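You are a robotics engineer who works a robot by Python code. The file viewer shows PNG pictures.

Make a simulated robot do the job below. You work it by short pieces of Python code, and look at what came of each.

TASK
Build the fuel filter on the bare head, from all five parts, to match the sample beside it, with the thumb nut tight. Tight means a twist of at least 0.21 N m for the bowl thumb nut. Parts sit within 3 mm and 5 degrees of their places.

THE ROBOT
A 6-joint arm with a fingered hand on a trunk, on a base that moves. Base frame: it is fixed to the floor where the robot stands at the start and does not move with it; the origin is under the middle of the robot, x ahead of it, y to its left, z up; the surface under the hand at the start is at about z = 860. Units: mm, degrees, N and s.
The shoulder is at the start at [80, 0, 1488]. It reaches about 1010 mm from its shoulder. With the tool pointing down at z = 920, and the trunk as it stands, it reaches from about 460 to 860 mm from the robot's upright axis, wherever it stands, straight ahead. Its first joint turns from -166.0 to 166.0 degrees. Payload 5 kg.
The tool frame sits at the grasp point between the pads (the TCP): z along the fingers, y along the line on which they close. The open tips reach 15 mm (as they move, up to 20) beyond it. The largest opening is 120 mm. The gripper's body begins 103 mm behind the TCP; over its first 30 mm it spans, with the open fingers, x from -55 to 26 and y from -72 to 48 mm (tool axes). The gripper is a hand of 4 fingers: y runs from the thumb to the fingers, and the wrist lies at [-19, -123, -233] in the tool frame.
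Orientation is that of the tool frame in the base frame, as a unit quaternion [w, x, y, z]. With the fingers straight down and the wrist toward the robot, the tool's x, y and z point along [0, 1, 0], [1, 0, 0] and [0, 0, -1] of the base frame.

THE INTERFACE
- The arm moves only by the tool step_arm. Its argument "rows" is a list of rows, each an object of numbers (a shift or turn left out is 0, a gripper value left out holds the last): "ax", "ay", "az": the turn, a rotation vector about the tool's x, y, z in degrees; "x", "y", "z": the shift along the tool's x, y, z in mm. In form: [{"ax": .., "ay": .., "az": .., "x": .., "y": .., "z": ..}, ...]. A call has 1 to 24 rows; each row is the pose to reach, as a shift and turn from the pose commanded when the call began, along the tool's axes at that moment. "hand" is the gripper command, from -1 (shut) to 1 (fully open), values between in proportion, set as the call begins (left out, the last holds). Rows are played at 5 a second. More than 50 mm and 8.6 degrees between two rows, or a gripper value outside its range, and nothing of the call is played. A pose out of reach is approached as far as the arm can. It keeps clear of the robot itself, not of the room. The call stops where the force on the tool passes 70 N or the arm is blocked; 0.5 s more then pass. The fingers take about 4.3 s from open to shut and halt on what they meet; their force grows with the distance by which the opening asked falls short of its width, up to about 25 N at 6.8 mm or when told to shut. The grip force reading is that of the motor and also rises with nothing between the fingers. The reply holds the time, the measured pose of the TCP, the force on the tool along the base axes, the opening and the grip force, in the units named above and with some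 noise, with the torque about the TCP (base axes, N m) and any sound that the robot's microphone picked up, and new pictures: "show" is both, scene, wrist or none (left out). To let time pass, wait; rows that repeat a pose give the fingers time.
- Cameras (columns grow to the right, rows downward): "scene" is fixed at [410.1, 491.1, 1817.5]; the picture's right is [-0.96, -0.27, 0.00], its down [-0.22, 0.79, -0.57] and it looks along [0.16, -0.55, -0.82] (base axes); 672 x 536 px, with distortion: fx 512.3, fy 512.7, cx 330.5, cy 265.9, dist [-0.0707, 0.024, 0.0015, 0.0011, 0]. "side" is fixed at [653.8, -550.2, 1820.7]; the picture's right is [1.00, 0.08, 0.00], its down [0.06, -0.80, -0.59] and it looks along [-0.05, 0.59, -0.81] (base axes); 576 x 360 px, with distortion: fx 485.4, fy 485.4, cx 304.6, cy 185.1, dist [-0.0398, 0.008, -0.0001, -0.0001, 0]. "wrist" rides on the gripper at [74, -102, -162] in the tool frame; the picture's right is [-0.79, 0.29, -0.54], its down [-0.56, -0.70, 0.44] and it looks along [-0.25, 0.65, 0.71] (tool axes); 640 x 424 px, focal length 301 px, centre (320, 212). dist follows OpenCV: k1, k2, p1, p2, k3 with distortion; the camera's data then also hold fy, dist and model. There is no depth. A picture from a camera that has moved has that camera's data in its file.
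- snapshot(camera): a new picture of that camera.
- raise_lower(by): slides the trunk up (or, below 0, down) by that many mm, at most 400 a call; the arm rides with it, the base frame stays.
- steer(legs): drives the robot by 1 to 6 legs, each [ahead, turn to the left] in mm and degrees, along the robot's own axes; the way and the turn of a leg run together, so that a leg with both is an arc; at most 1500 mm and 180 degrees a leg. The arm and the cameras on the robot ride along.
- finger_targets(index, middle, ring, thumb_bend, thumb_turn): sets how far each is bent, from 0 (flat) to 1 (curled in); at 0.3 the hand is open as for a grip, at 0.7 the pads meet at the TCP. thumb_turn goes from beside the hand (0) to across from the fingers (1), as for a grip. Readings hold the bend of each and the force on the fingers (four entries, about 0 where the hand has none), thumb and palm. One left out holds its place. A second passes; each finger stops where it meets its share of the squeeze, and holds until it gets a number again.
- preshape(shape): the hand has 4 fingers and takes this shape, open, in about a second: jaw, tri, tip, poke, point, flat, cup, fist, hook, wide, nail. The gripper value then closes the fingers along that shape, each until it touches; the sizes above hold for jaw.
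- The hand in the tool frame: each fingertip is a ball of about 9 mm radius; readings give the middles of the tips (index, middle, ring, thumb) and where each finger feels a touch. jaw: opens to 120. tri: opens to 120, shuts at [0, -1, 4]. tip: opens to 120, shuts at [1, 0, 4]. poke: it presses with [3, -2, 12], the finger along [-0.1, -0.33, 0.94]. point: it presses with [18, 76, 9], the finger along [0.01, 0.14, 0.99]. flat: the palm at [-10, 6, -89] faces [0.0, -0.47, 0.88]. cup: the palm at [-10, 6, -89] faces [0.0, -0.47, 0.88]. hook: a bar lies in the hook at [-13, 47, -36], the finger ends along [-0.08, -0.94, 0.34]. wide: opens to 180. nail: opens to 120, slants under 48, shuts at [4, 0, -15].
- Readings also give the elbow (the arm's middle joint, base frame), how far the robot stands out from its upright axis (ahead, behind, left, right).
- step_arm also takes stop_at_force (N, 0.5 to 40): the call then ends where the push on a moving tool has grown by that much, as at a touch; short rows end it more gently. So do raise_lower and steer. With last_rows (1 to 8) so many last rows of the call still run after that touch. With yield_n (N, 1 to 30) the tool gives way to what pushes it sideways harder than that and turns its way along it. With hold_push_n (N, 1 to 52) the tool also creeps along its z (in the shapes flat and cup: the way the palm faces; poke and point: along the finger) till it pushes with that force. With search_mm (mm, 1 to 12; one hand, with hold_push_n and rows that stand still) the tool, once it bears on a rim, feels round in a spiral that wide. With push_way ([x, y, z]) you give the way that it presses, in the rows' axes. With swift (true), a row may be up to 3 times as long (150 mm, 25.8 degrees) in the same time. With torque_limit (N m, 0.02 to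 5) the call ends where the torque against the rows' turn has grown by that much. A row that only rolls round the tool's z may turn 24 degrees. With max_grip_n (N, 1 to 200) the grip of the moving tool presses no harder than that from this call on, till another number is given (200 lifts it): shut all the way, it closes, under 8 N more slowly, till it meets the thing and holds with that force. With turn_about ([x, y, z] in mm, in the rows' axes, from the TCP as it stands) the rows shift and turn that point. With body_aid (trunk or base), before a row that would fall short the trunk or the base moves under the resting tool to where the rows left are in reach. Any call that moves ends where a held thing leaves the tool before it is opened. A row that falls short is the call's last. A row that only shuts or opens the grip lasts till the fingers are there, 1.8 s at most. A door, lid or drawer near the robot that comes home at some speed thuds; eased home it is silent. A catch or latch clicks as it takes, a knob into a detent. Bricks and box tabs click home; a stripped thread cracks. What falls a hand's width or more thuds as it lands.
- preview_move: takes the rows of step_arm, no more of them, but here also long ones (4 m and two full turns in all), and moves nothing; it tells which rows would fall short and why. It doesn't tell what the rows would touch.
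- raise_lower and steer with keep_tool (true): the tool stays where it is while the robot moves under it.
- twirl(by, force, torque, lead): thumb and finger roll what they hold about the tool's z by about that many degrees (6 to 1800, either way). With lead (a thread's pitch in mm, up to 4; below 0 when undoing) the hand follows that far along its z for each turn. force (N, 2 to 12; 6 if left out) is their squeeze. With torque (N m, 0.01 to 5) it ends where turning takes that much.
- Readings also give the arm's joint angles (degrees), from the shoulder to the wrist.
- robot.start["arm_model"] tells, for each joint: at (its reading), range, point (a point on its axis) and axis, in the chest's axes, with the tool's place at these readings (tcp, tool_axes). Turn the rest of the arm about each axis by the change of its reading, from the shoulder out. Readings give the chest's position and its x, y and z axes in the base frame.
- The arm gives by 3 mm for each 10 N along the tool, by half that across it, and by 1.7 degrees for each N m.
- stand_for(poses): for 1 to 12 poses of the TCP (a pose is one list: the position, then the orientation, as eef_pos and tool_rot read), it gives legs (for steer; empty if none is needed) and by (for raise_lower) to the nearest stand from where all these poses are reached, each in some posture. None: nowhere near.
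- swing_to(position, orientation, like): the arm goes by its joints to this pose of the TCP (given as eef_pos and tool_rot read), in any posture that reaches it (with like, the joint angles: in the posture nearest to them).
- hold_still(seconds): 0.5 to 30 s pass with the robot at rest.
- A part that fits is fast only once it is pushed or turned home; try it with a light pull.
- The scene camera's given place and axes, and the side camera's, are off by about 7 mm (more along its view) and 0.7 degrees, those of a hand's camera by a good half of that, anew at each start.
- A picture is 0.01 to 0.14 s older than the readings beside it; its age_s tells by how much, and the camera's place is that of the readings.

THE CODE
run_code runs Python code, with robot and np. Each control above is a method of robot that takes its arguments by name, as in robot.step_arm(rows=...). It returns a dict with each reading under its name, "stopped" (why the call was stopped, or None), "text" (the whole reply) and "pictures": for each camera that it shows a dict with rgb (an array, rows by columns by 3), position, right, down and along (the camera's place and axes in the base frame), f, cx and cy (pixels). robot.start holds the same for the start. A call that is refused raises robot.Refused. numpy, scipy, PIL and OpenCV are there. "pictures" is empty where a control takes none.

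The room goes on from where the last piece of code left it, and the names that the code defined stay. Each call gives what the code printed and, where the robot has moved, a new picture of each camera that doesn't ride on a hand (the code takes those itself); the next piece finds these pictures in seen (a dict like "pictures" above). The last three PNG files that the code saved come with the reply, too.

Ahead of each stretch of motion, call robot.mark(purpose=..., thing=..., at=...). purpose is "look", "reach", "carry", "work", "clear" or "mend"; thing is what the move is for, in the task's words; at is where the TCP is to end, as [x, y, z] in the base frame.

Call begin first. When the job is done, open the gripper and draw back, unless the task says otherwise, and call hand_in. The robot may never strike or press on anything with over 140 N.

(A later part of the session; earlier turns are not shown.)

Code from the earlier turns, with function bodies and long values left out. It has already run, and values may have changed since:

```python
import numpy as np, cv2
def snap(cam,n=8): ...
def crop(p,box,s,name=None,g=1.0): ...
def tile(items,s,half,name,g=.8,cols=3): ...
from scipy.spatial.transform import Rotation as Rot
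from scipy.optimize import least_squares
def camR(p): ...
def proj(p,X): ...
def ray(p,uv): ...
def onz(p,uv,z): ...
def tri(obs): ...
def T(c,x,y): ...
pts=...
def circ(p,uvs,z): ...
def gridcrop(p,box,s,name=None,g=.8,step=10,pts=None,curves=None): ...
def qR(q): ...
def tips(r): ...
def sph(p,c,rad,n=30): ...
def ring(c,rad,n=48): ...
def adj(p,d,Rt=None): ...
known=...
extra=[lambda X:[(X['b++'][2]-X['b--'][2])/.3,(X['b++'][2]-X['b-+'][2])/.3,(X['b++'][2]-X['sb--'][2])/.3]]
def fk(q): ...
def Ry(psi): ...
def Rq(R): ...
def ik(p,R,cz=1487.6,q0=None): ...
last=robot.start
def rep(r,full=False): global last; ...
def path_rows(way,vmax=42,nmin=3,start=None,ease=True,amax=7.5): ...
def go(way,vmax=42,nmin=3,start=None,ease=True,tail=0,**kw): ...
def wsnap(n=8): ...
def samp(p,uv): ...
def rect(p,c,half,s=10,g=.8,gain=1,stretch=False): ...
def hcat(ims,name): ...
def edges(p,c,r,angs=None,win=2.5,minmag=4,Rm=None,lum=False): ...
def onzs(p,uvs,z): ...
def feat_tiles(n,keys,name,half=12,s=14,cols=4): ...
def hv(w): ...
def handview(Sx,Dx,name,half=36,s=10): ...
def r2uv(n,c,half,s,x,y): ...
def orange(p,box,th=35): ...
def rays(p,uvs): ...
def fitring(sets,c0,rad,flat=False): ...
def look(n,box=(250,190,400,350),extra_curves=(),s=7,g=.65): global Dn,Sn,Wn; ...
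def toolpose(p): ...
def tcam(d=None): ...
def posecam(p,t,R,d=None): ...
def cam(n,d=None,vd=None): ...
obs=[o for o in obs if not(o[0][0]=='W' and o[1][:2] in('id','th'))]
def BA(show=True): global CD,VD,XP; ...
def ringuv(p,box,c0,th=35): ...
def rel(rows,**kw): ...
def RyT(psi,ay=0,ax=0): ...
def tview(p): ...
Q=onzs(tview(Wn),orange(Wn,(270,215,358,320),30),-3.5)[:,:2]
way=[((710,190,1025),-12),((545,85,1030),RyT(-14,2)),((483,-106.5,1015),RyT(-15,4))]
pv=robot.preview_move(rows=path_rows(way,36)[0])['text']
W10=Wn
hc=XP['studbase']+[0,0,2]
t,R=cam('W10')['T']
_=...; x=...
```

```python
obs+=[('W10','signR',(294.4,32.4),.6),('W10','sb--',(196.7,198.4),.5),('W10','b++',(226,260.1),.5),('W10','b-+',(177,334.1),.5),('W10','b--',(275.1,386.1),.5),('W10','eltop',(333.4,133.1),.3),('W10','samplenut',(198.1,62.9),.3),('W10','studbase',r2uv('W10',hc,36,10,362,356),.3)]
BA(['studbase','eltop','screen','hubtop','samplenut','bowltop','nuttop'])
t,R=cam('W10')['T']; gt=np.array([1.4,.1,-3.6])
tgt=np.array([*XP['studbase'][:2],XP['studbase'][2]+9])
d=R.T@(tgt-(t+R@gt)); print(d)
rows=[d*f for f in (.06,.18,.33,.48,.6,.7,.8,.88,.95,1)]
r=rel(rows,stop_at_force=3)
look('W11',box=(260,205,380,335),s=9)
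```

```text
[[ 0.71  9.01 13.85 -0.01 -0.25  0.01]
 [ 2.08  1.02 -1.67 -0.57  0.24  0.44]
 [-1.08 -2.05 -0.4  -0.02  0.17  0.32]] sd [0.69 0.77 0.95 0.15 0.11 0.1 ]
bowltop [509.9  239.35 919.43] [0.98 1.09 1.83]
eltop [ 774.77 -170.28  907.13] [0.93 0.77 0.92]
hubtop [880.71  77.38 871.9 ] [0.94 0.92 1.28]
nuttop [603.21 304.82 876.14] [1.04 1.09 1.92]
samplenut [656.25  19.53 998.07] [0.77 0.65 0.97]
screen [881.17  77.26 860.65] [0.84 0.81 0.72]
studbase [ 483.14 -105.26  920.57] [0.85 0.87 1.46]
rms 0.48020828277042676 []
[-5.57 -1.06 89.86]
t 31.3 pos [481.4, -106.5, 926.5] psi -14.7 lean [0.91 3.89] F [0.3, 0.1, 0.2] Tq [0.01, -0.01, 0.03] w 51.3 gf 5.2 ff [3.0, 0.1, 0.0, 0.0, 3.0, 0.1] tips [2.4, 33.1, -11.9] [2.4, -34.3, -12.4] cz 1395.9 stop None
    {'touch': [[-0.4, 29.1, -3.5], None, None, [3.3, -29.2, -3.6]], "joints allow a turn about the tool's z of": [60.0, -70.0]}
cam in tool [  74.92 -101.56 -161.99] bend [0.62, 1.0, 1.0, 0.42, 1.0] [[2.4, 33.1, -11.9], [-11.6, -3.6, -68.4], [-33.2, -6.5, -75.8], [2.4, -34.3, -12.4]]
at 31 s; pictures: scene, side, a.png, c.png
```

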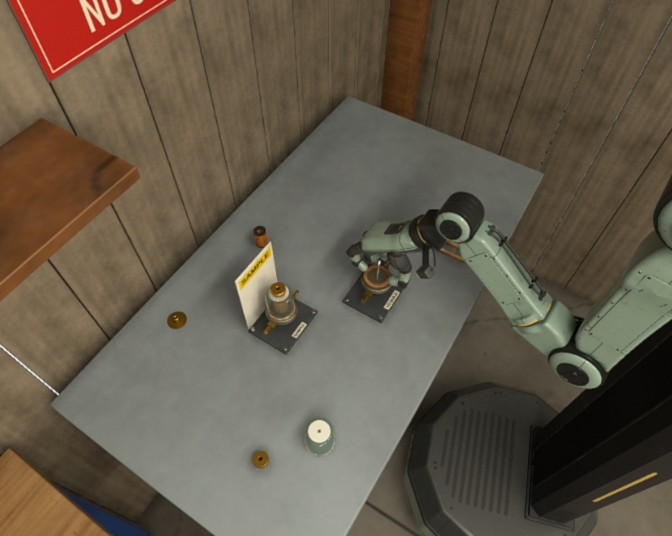

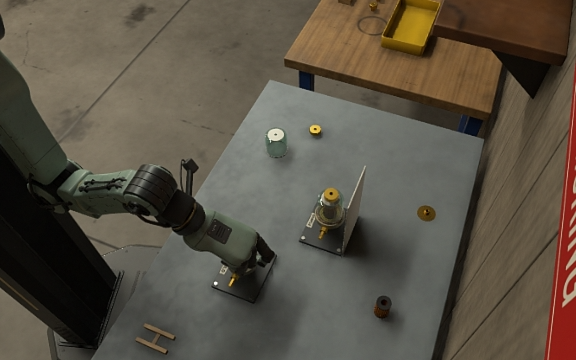

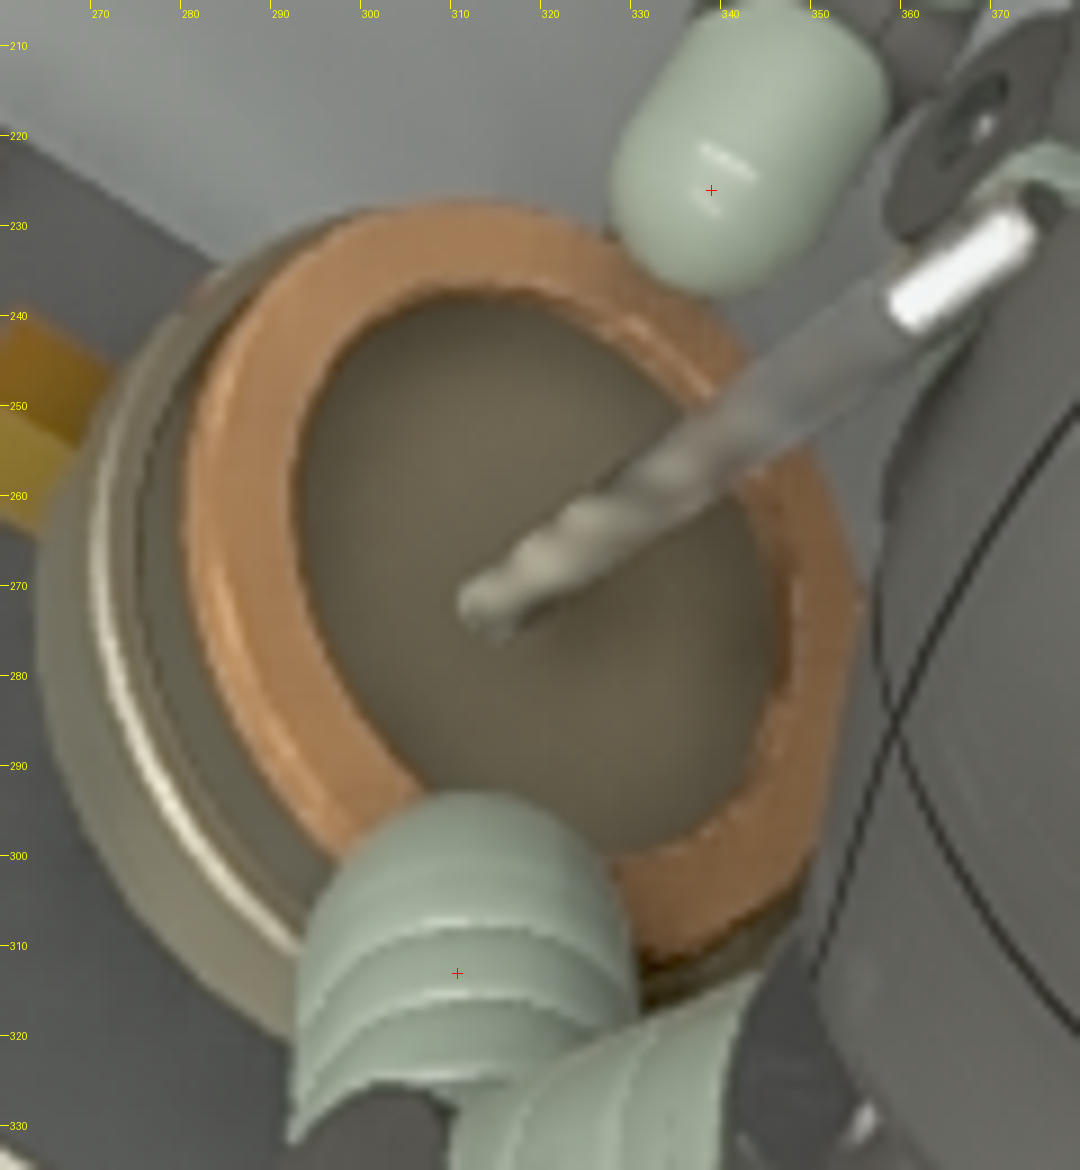

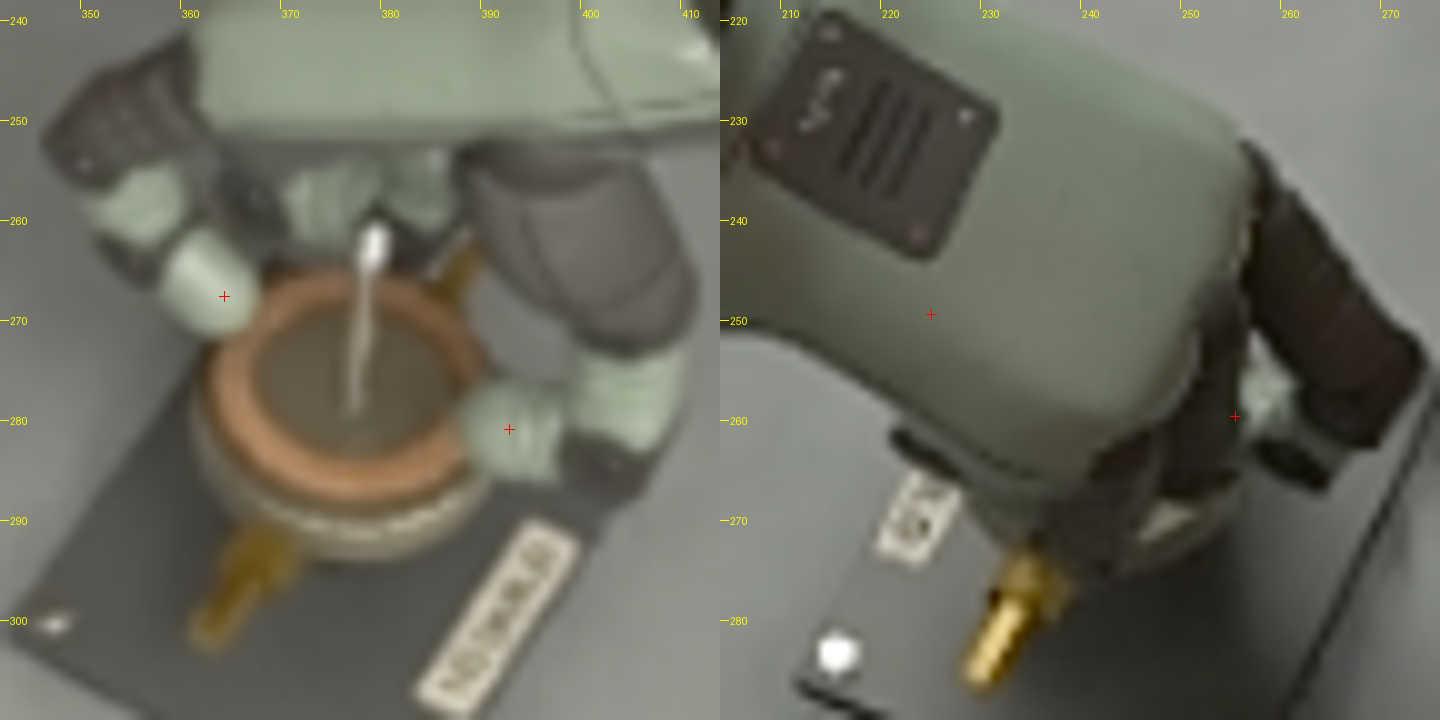

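```python
p=cam('W11'); t,R=p['T']; S=cam('S')
gw=ringuv(p,(275,215,358,315),t+R@gt,55); gs=ringuv(cam(Sn),(360,262,392,289),t+R@gt,48)
print(gw,proj(tcam(),gt),gs)
sb,_=tri([(p,(314.4,272.1)),(S,pts['studbase'][0])]); print('studbase',sb,_)
g,_=tri([(p,proj(tcam(),gt)[0]),(S,gs)]); print('gasket',g,_,t+R@gt)
print('studtop',tri([(p,(373.5,228)),(S,(379.4,260.5)),(cam('D'),(237.8,244.8))]))
for z in (919,920.5,922): print(onz(p,(314.4,272.1),z))
c=t+R@gt
hcat([rect(p,c,36),rect(cam(Sn),c,36)],'a.png')
hcat([rect(p,sb,36),rect(S,sb,36)],'b.png')
```

```text
[ 483.24 -104.43   24.58]
[ 483.48 -104.6    24.52]
(np.float64(319.7502010588735), np.float64(266.3041945224147)) [[320.46 267.97]] (np.float64(377.2154623747853), np.float64(276.38981077036266))
studbase [ 482.55 -105.11  921.1 ] [array([ 0.07, -0.18,  0.12]), array([-0.07,  0.18, -0.12])]
gasket [ 483.71 -106.52  927.42] [array([-0.,  0., -0.]), array([ 0., -0.,  0.])] [ 482.21 -105.04  930.28]
studtop (array([ 483.41, -106.9 ,  985.63]), [array([1.21, 0.64, 0.48]), array([-0.04,  0.3 , -0.22]), array([-1.16, -0.94, -0.26])])
[ 483.73 -106.37  919.  ]
[ 482.98 -105.64  920.5 ]
[ 482.23 -104.9   922.  ]
at 31 s; pictures: a.png, b.png
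```

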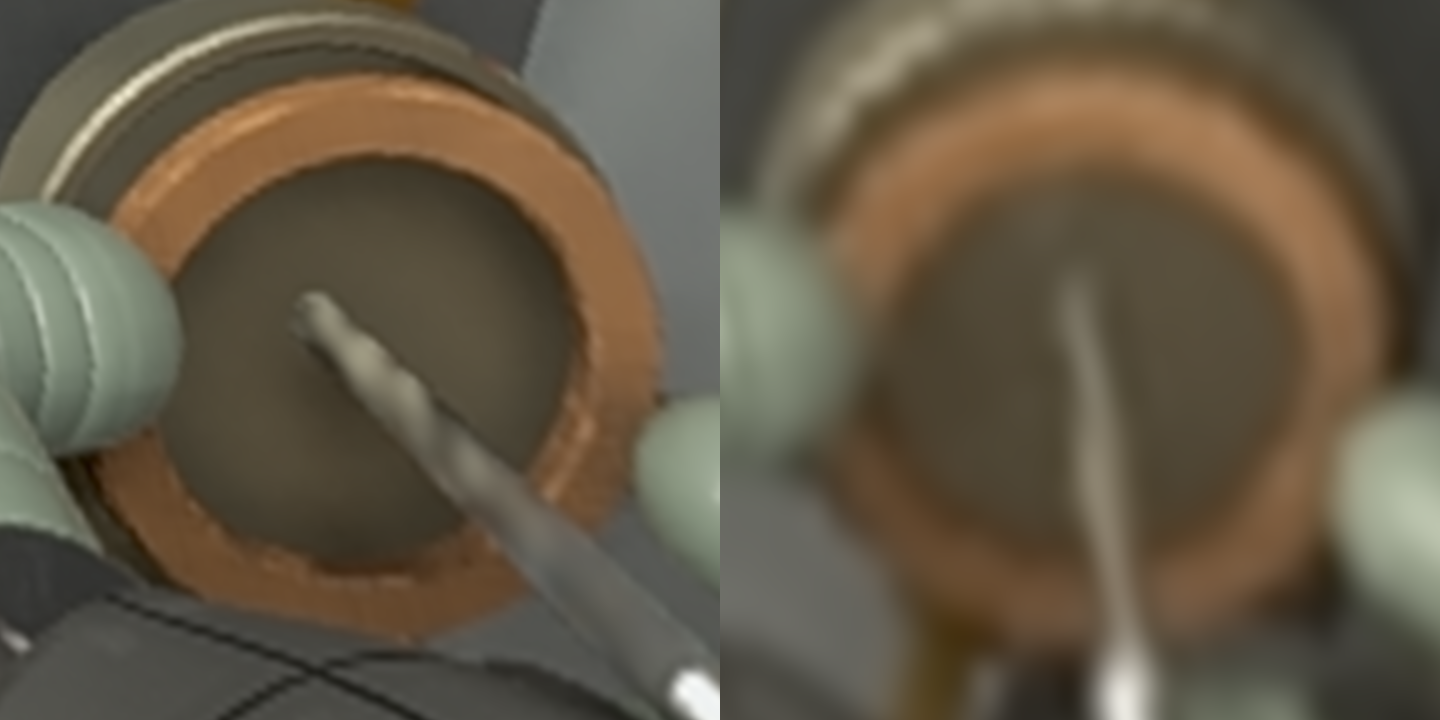

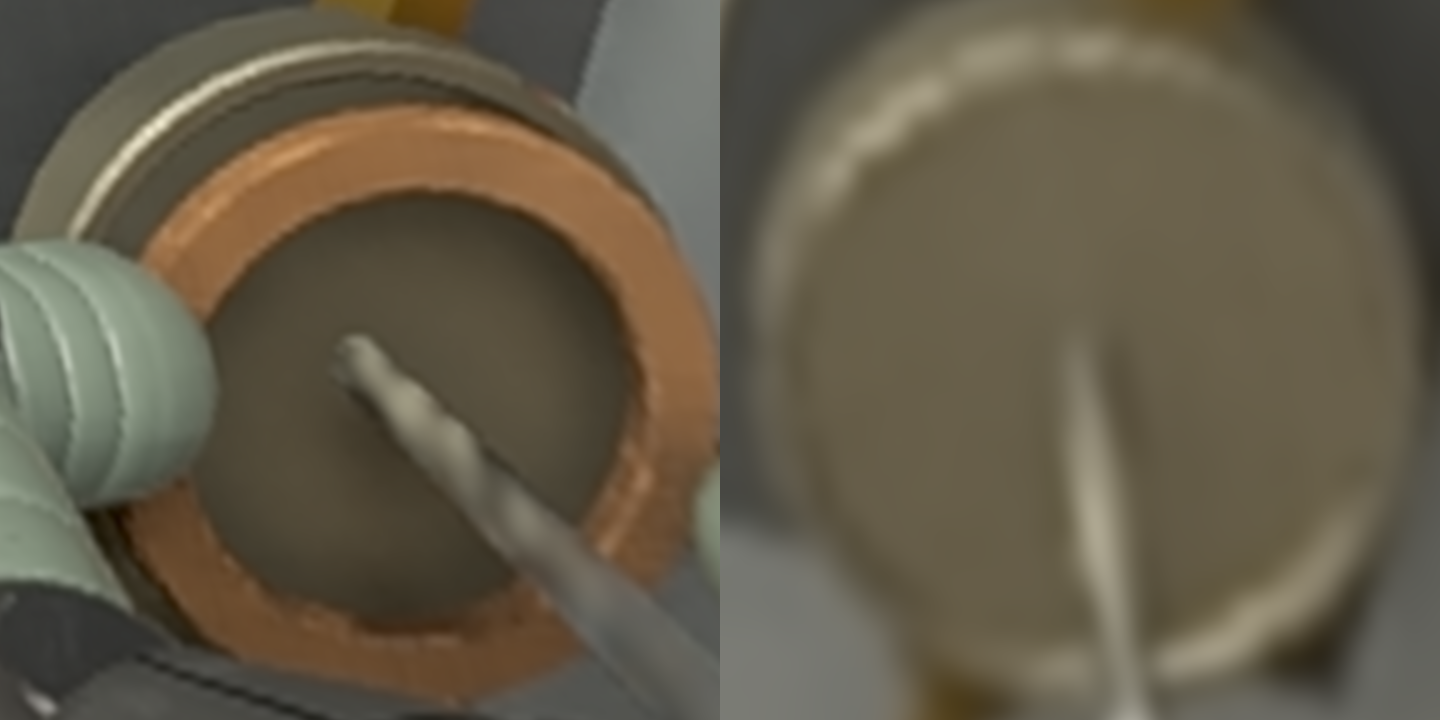

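```python
def wrel(ds,R=None,rots=None,**kw):
    R=qR(last['tool_rot']) if R is None else R
    return rel([np.r_[R.T@np.array(d,float),(0,0,0) if rots is None else rots[i]] for i,d in enumerate(ds)],**kw)
zs=[2,4,5.2,6.2,7,7.8,8.6,9.4,10.2,11]
r=wrel([(-.5,-.3,-z) for z in zs],R,[(0,-1.2,0)]+[(0,-2.5,0)]*9,stop_at_force=2)
look('W12',box=(260,205,380,335),s=9)
```

```text
t 33.0 pos [480.5, -107.4, 919.8] psi -14.7 lean [0.23 1.77] F [-0.2, 0.1, 1.2] Tq [-0.01, -0.06, -0.03] w 51.4 gf 4.7 ff [4.1, 0.0, 0.0, 0.0, 3.1, 0.0] tips [2.4, 33.1, -11.9] [1.7, -33.7, -14.0] cz 1395.9 stop stopped in row 6: the force on the tool changed by as much as was asked; the commanded pose now lies on the row's line, as far along as the tool got
    {'touch': [[2.4, 29.8, -3.5], None, None, [2.0, -29.0, -4.5]], "joints allow a turn about the tool's z of": [70.0, -70.0], 'stopped in row 6': "the force on the tool changed by as much as was asked; the commanded pose now lies on the row's line, as far along as the tool got"}
cam in tool [  74.07 -101.16 -161.29] bend [0.62, 1.0, 1.0, 0.42, 1.0] [[2.4, 33.1, -11.9], [-11.6, -3.6, -68.4], [-33.2, -6.5, -75.8], [1.7, -33.7, -14.0]]
at 33 s; pictures: scene, side, a.png, c.png
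```

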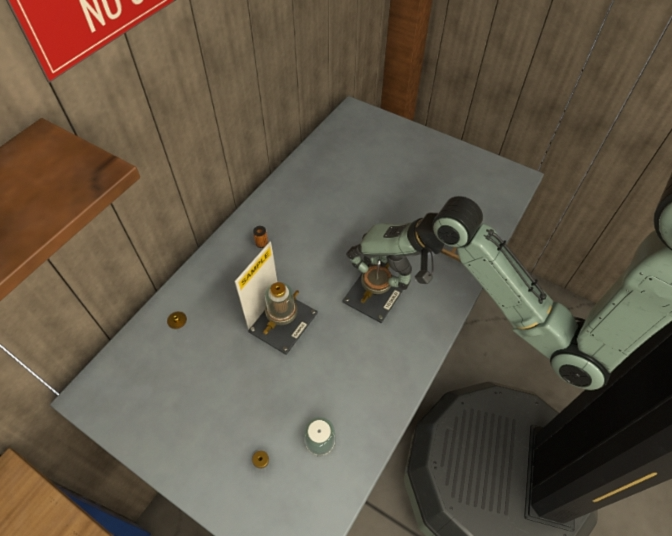

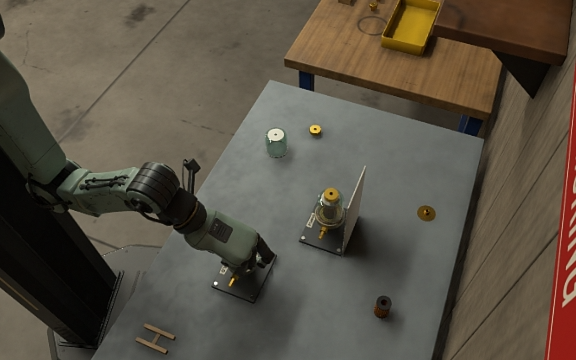

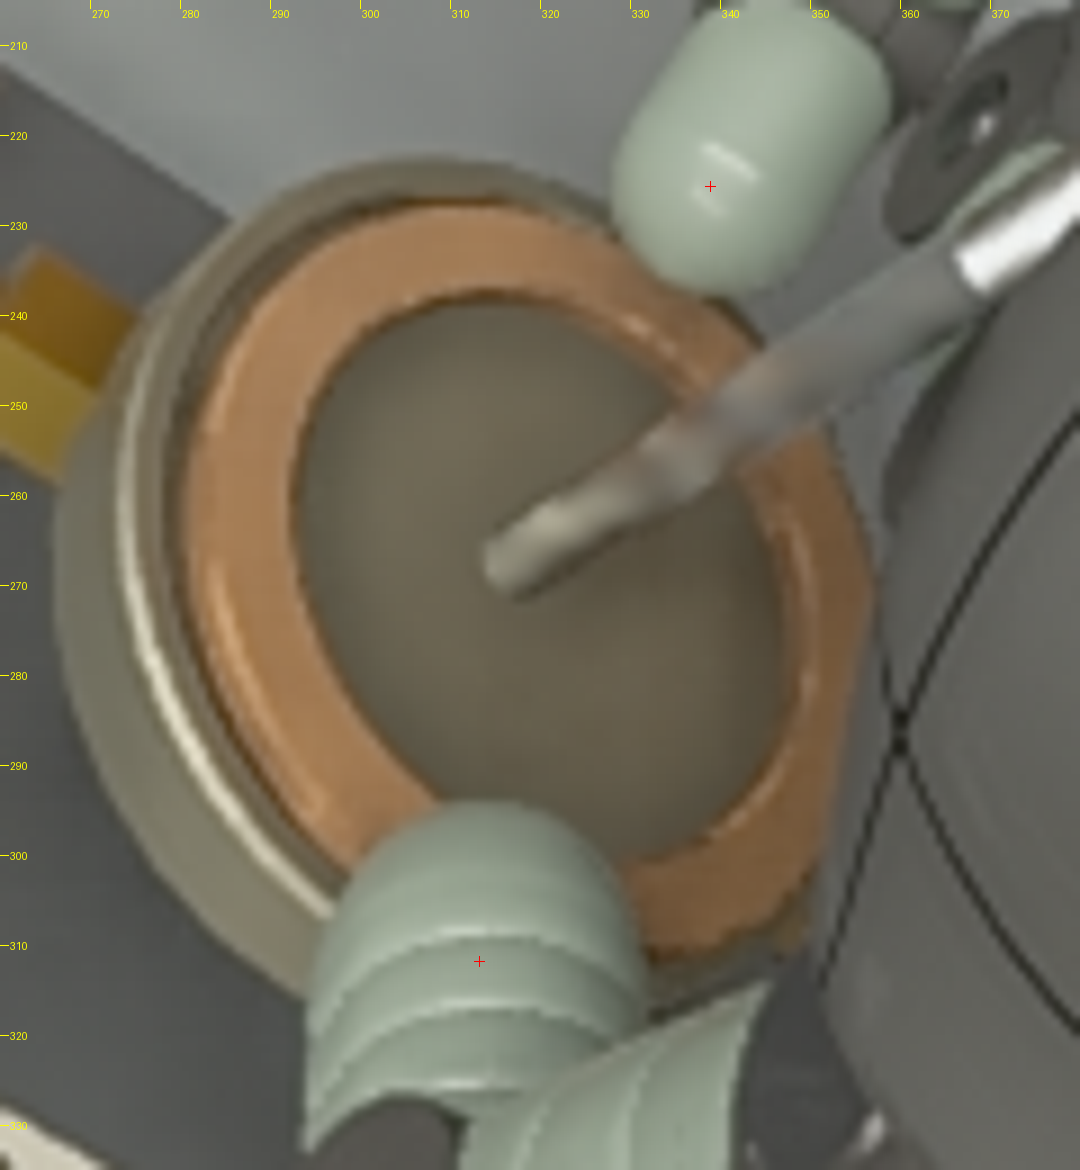

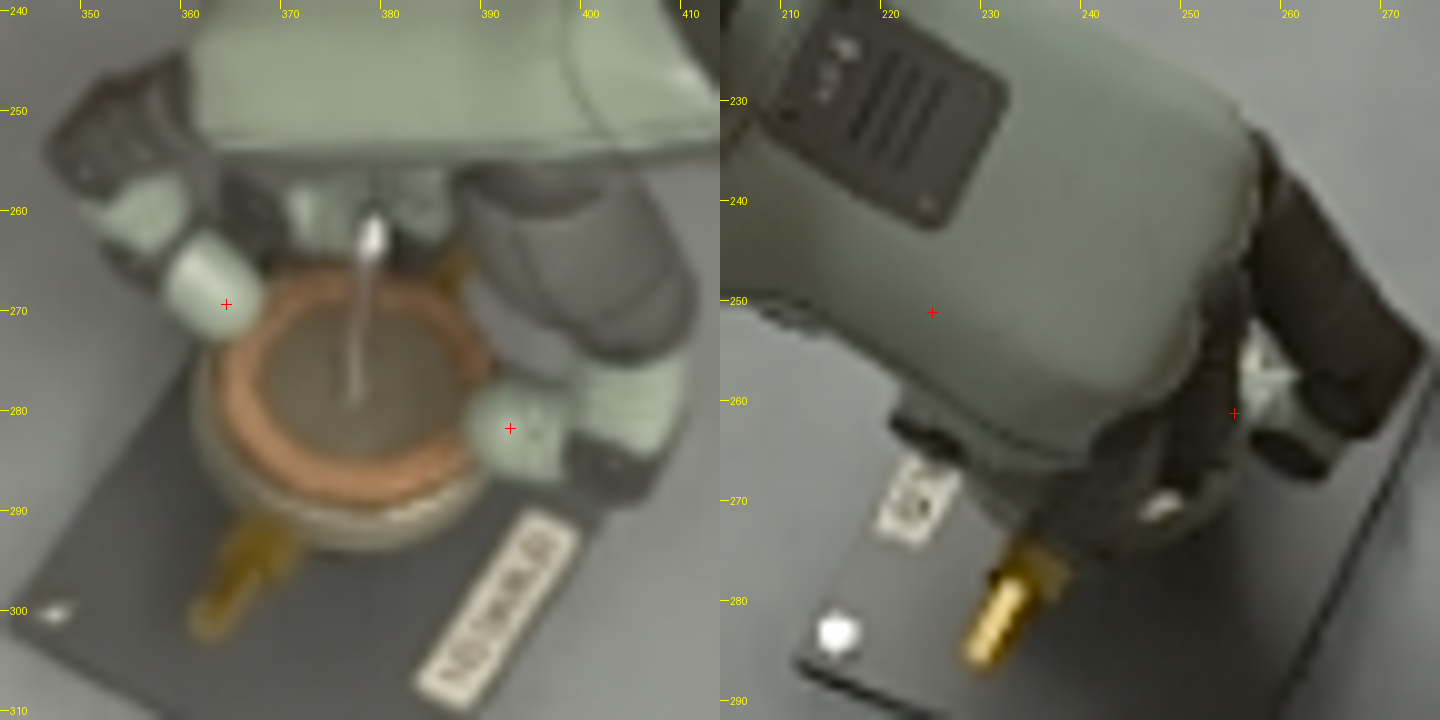

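```python
robot.mark(purpose='clear',thing='gasket',at=[481,-108,1010])
r=rel([(0,0,-.5),(0,0,-2)],hand=hv(56))
r=wrel([(0,0,5),(-.3,-1,16),(-.5,-2,38),(-.5,-2,65),(-.5,-2,85)])
look('W13',box=(210,230,340,360),s=8)
p=cam('W13'); c=XP['studbase']+[0,0,2.5]
hcat([rect(p,c,36,7),rect(cam(Sn),c,36,7),rect(cam(Dn),c,36,7)],'b.png')
```

```text
t 34.2 pos [480.5, -106.8, 923.8] psi -14.6 lean [0.55 1.73] F [-2.7, 0.6, 4.1] Tq [-0.02, -0.13, 0.04] w 55.7 gf 0.1 ff [5.1, 0.1, 0.1, 0.0, 0.0, 0.0] tips [1.3, 32.8, -7.4] [0.3, -36.5, -9.0] cz 1396.7 stop None
    {'touch': [[6.5, 32.5, 2.1], None, None, None], "joints allow a turn about the tool's z of": [70.0, -70.0]}
t 35.8 pos [480.7, -107.0, 1008.0] psi -14.7 lean [0.14 1.7 ] F [-0.5, 0.3, 0.3] Tq [0.04, -0.02, -0.03] w 56.3 gf 0.1 ff [0.0, 0.0, 0.0, 0.0, 0.0, 0.1] tips [1.1, 36.7, -8.7] [1.2, -37.7, -9.2] cz 1397.1 stop None
    {"joints allow a turn about the tool's z of": [40.0, -40.0]}
cam in tool [  73.91 -101.7  -160.78] bend [0.57, 0.93, 0.95, 0.42, 1.0] [[1.1, 36.7, -8.7], [-10.7, -4.5, -56.1], [-32.8, -7.6, -64.7], [1.2, -37.7, -9.2]]
at 36 s; pictures: scene, side, a.png, c.png, b.png
```

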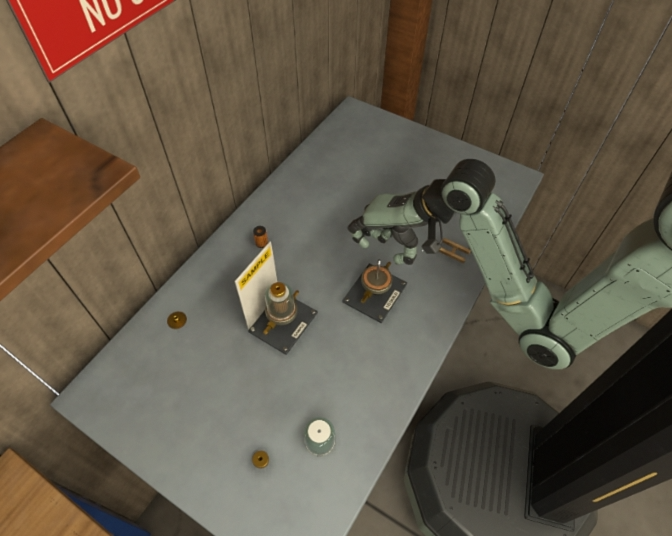

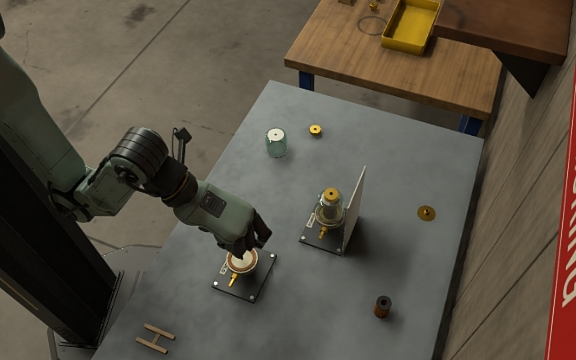

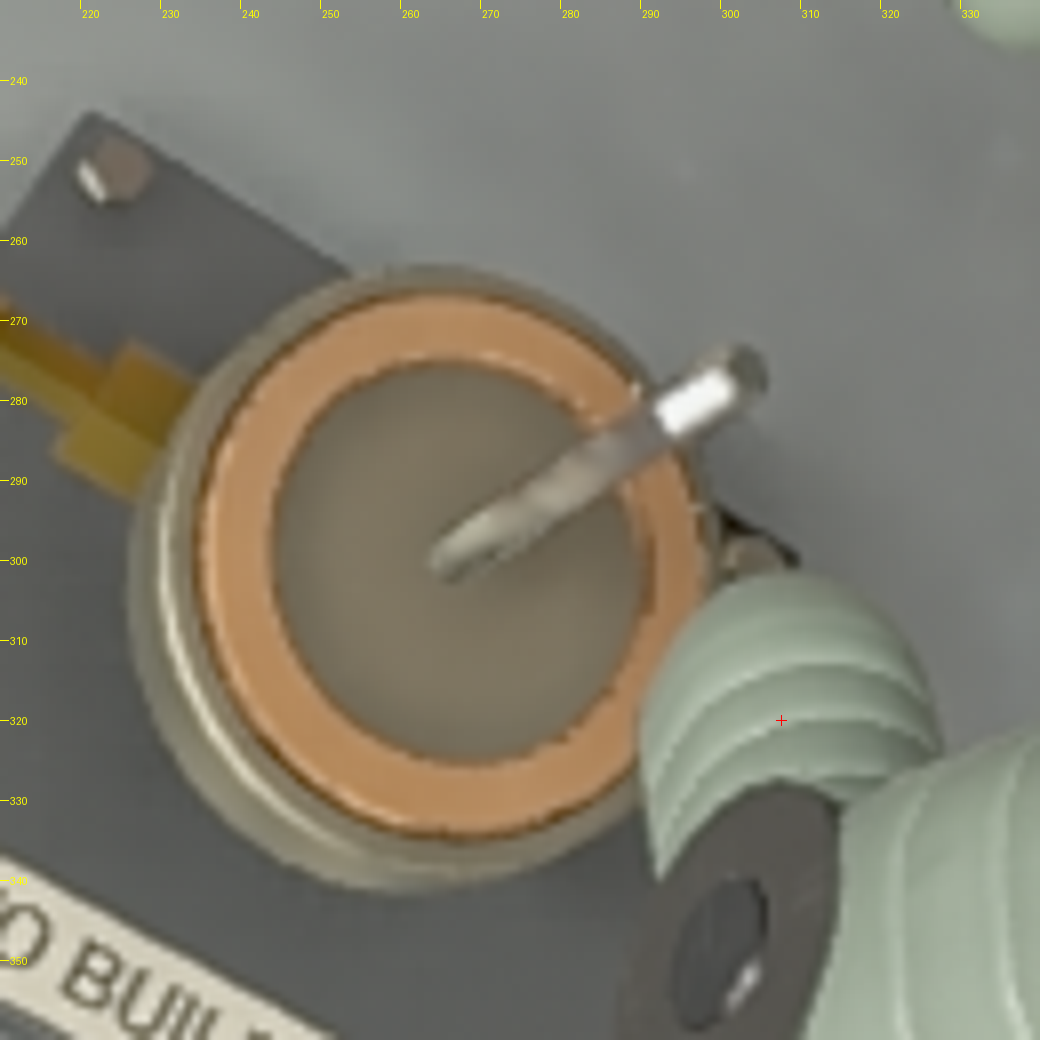

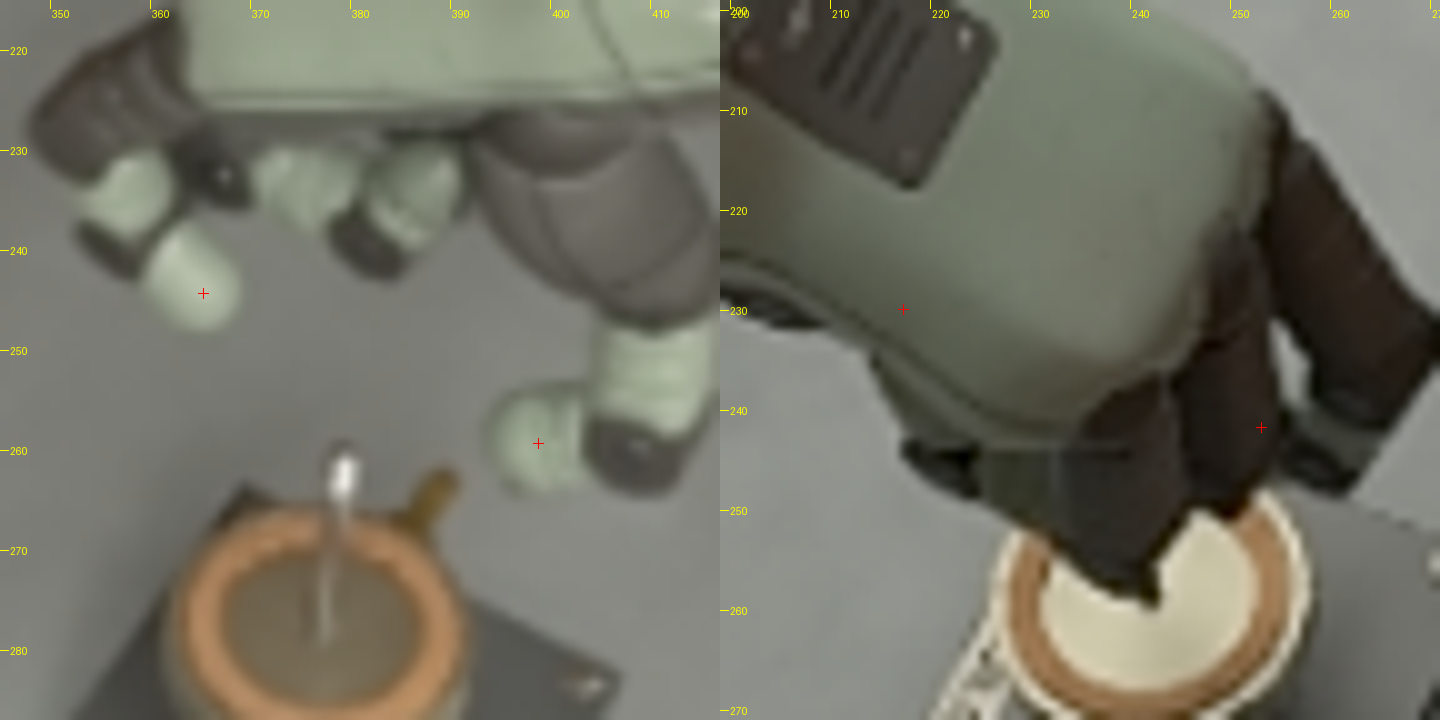

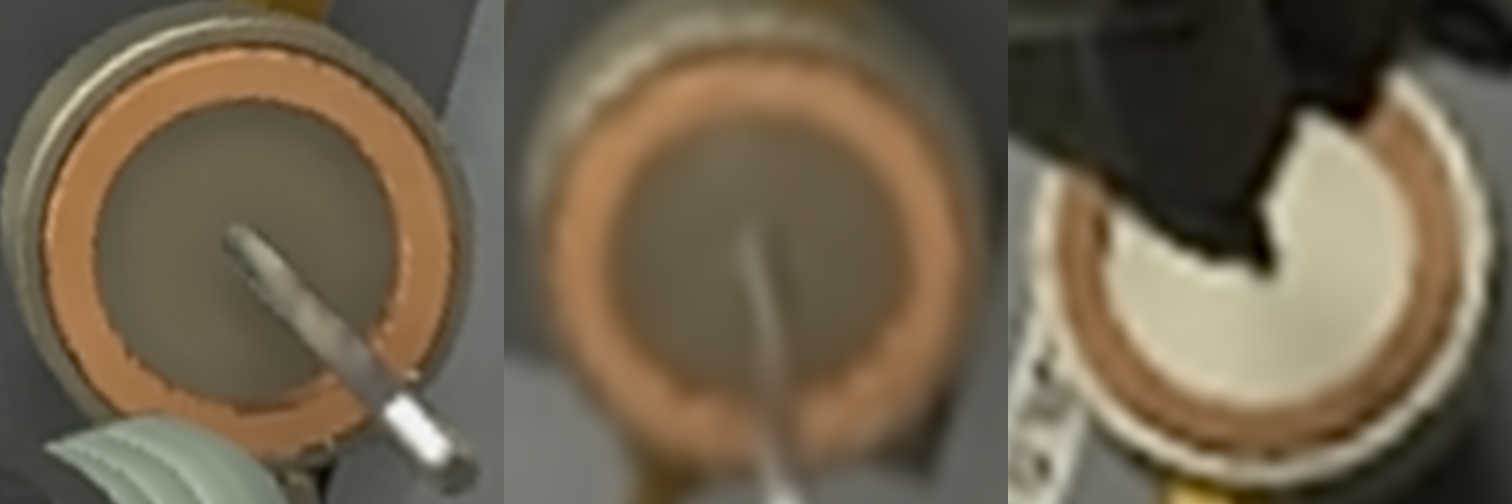

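```python
obs+=[('W13','studtop',(302.5,276.7),.3),('S','studtop',(379.4,260.4),.5),('D','studtop',(238,244.9),.7),('W13','b++',(224.8,251.2),.5),('W13','studbase',(266.4,299.9),.4),('W11','studbase',(314.4,272.1),.4),('W11','studtop',(374,227.6),.8),('W12','studbase',(317.2,267.6),.4)]
extra.append(lambda X:list((X['studtop'][:2]-X['studbase'][:2])/.1))
BA(['studbase','studtop','screen','hubtop'])
robot.mark(purpose='reach',thing='screen',at=[880,75,858])
R=Ry(-40); tg=XP['screen']-R@np.array([3.5,0,0]); print(tg,ik(np.r_[tg[:2],858],R,1302))
way=[((545,85,1030),-15),((730,190,1025),-27),((tg[0],tg[1],998),-40)]
pv=robot.preview_move(rows=path_rows(way,45)[0])['text']; print(pv)
if pv.startswith('every row'):
    r=go(way,45,hand=hv(24))
    r=rep(robot.raise_lower(by=-95))
    look('W14',box=(250,220,370,340),s=9,extra_curves=[ring(XP['screen'],21),ring(XP['hubtop'],5.5,24)])
```

```text
[[ 0.6   9.24 13.98 -0.01 -0.26 -0.  ]
 [ 2.15  1.47 -1.11 -0.61  0.25  0.44]
 [-1.14 -2.13 -0.35 -0.05  0.18  0.31]] sd [0.67 0.76 0.92 0.14 0.1  0.1 ]
hubtop [880.79  77.34 871.82] [0.94 0.92 1.27]
screen [881.24  77.23 860.62] [0.83 0.81 0.71]
studbase [ 483.   -105.43  919.96] [0.76 0.79 1.3 ]
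studtop [ 483.02 -105.42  987.14] [0.76 0.8  1.22]
rms 0.5097634274122904 [('D', 'studtop', array([ 0.3, -1.6]))]
[878.99  74.55 860.62] (array([-11.39,  58.09,   0.  ,  33.58, -30.15, -69.4 ,  56.57]), np.float64(3.744766852169833e-13), array([ 438.18,   71.31, 1119.74]), array([ 772.29,  138.64, 1091.04]))
every row is in reach
fingertips at the last pose, as now bent (base frame): [[909.0, 49.0, 1006.0], [869.0, 66.0, 1054.0], [852.0, 52.0, 1063.0], [851.0, 97.0, 1007.0]]
t 39.3 pos [879.6, 73.5, 995.7] psi -40.2 lean [-0.1   0.21] F [-0.9, 0.0, 0.4] Tq [-0.03, 0.03, -0.05] w 24.3 gf 0.1 ff [0.0, 0.1, 0.0, 0.1, 0.0, 0.1] tips [3.8, 20.9, -15.3] [3.0, -21.5, -16.7] cz 1397.1 stop None
    {"joints allow a turn about the tool's z of": [10.0, -80.0]}
t 41.0 pos [879.5, 72.6, 903.5] psi -40.2 lean [ 0.15 -0.06] F [0.1, -0.3, -0.6] Tq [0.0, 0.02, 0.04] w 24.3 gf 0.0 ff [0.0, 0.0, 0.0, 0.0, 0.0, 0.0] tips [3.8, 20.9, -15.3] [3.0, -21.5, -16.7] cz 1302.0 stop None
cam in tool [  73.22 -101.51 -161.9 ] bend [0.72, 0.93, 0.95, 0.48, 1.0] [[3.8, 20.9, -15.3], [-10.5, -4.0, -54.7], [-32.8, -7.6, -64.7], [3.0, -21.5, -16.7]]
at 41 s; pictures: scene, side, a.png, c.png
```

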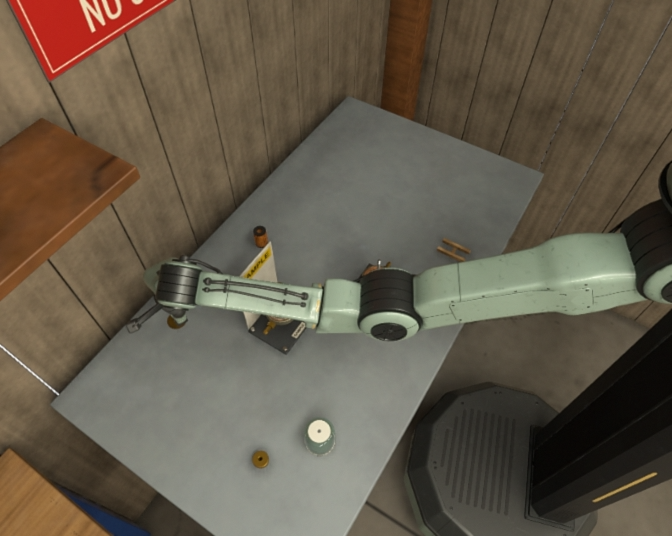

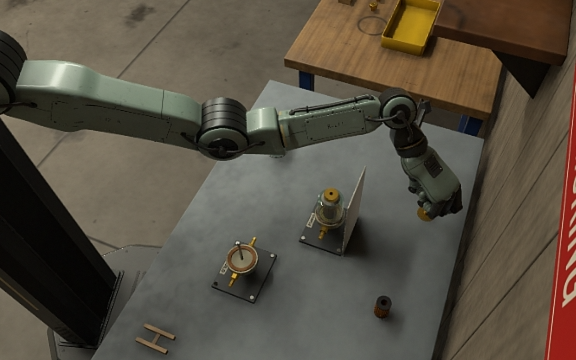

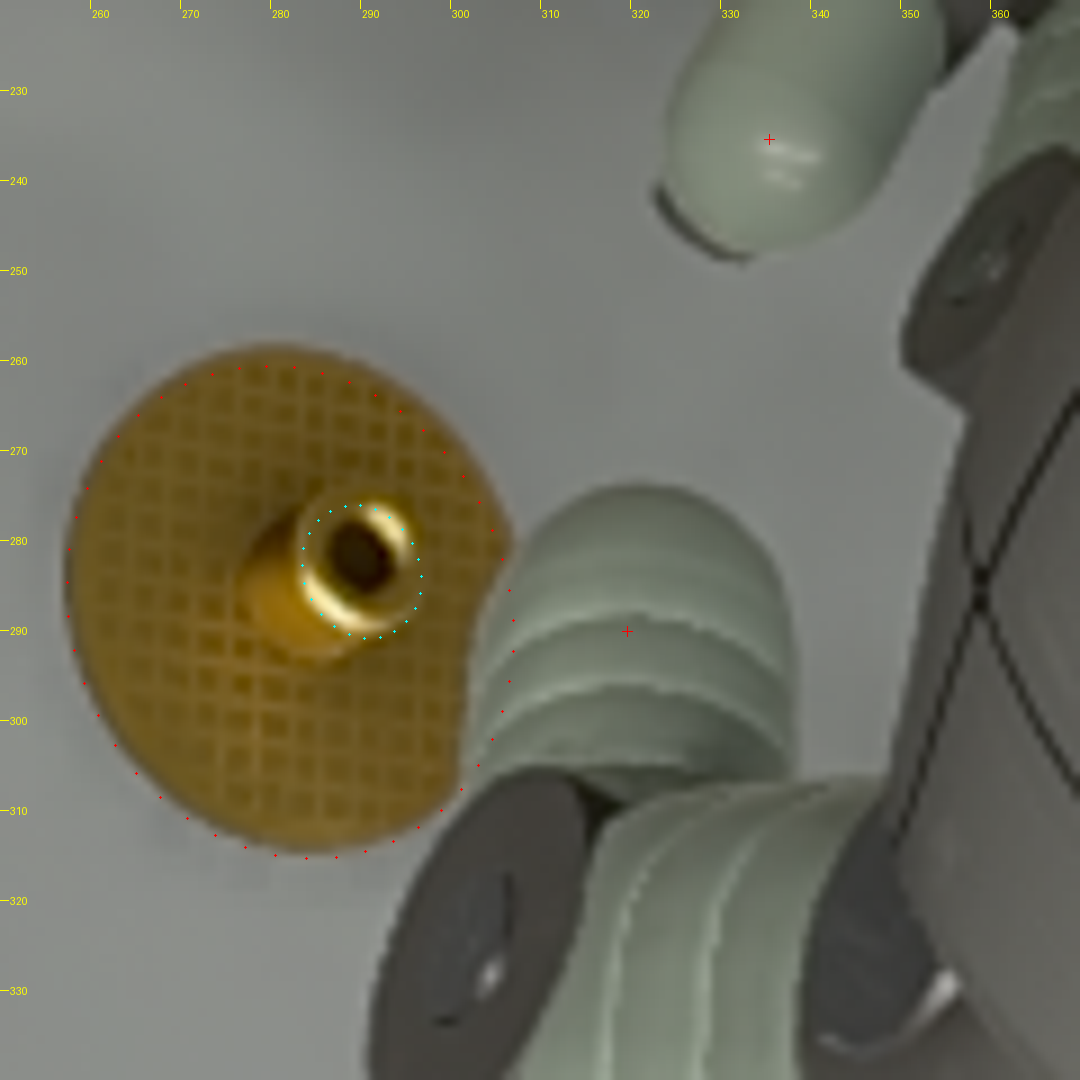

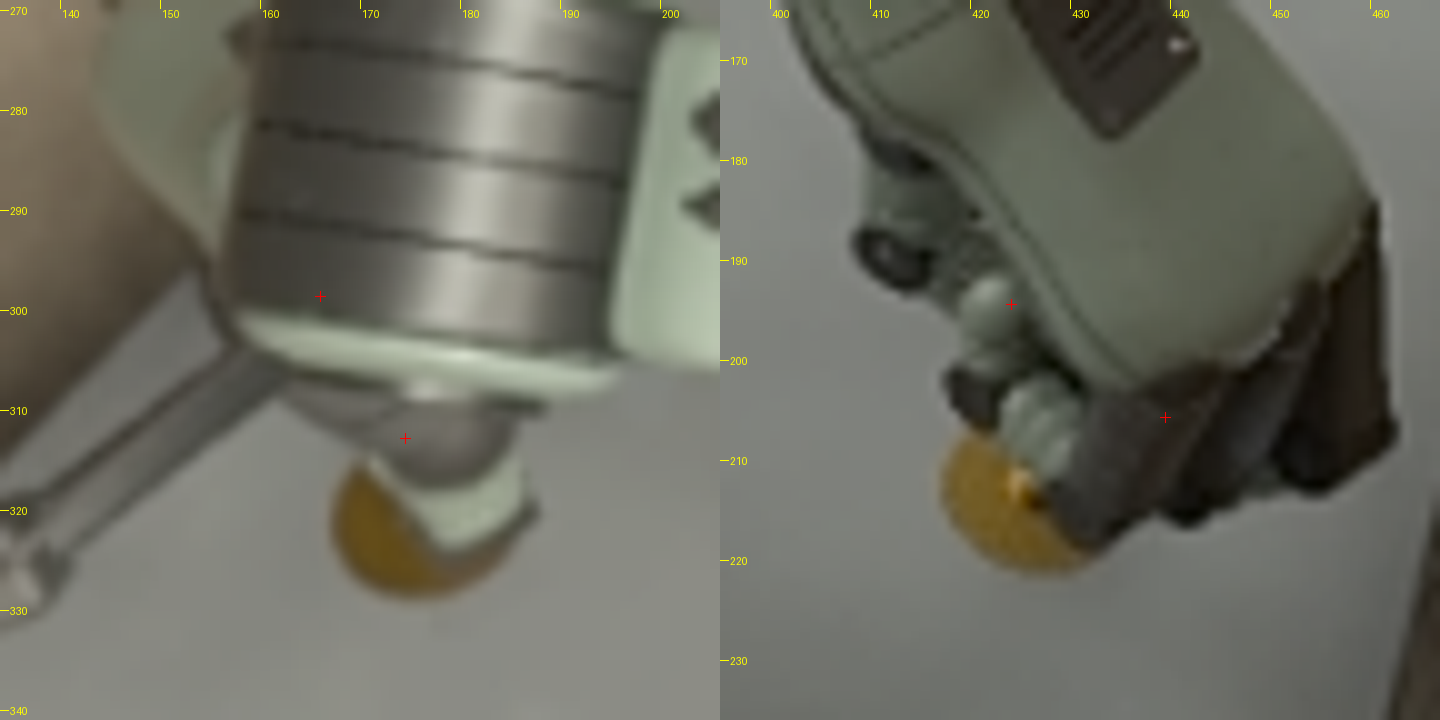

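```python
p=cam('W14'); t,R=p['T']
e=edges(p,XP['screen']+[.8,.3,0],21.3,angs=np.arange(-40,200,6),win=3); cc=circ(p,e,860.6); print(cc)
ht=onz(p,(290.5,281.7),872); print(ht)
h=R.T@(np.array([cc[0],cc[1],860.6])-t); print('screen in tool',h,t)
print(onz(tcam(),(336.3,235),-15.6),onz(tcam(),(321,290.3),-16.4))
d=h-np.array([3.8,0,-3.3]); print(d)
rows=[(d[0]*a,d[1]*a,d[2]-b) for a,b in [(.3,d[2]-4),(.7,33),(1,23),(1,13),(1,8),(1,4.5),(1,2.2),(1,.9),(1,0)]]
r=rel(rows,stop_at_force=2)
look('W15',box=(270,210,370,310),s=10,extra_curves=[ring([cc[0],cc[1],860.6],21.3)])
```

```text
[882.22  76.45  21.8 ]
[881.99  76.88 872.  ]
screen in tool [ 4.83 -0.64 42.83] [879.53  72.35 903.42]
[  3.57  21.3  -15.6 ] [  2.2  -21.13 -16.4 ]
[ 1.03 -0.64 46.13]
t 43.6 pos [879.1, 74.1, 856.8] psi -40.2 lean [0. 0.] F [0.7, -0.6, 0.6] Tq [-0.01, 0.01, -0.01] w 24.3 gf 0.0 ff [0.1, 0.1, 0.1, 0.1, 0.0, 0.0] tips [3.8, 20.9, -15.3] [3.0, -21.5, -16.7] cz 1302.0 stop None
    {"joints allow a turn about the tool's z of": [0.0, -80.0]}
cam in tool [  75.01 -100.71 -162.1 ] bend [0.72, 0.93, 0.95, 0.48, 1.0] [[3.8, 20.9, -15.3], [-10.5, -4.0, -54.7], [-32.8, -7.6, -64.7], [3.0, -21.5, -16.7]]
at 44 s; pictures: scene, side, a.png, c.png
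```

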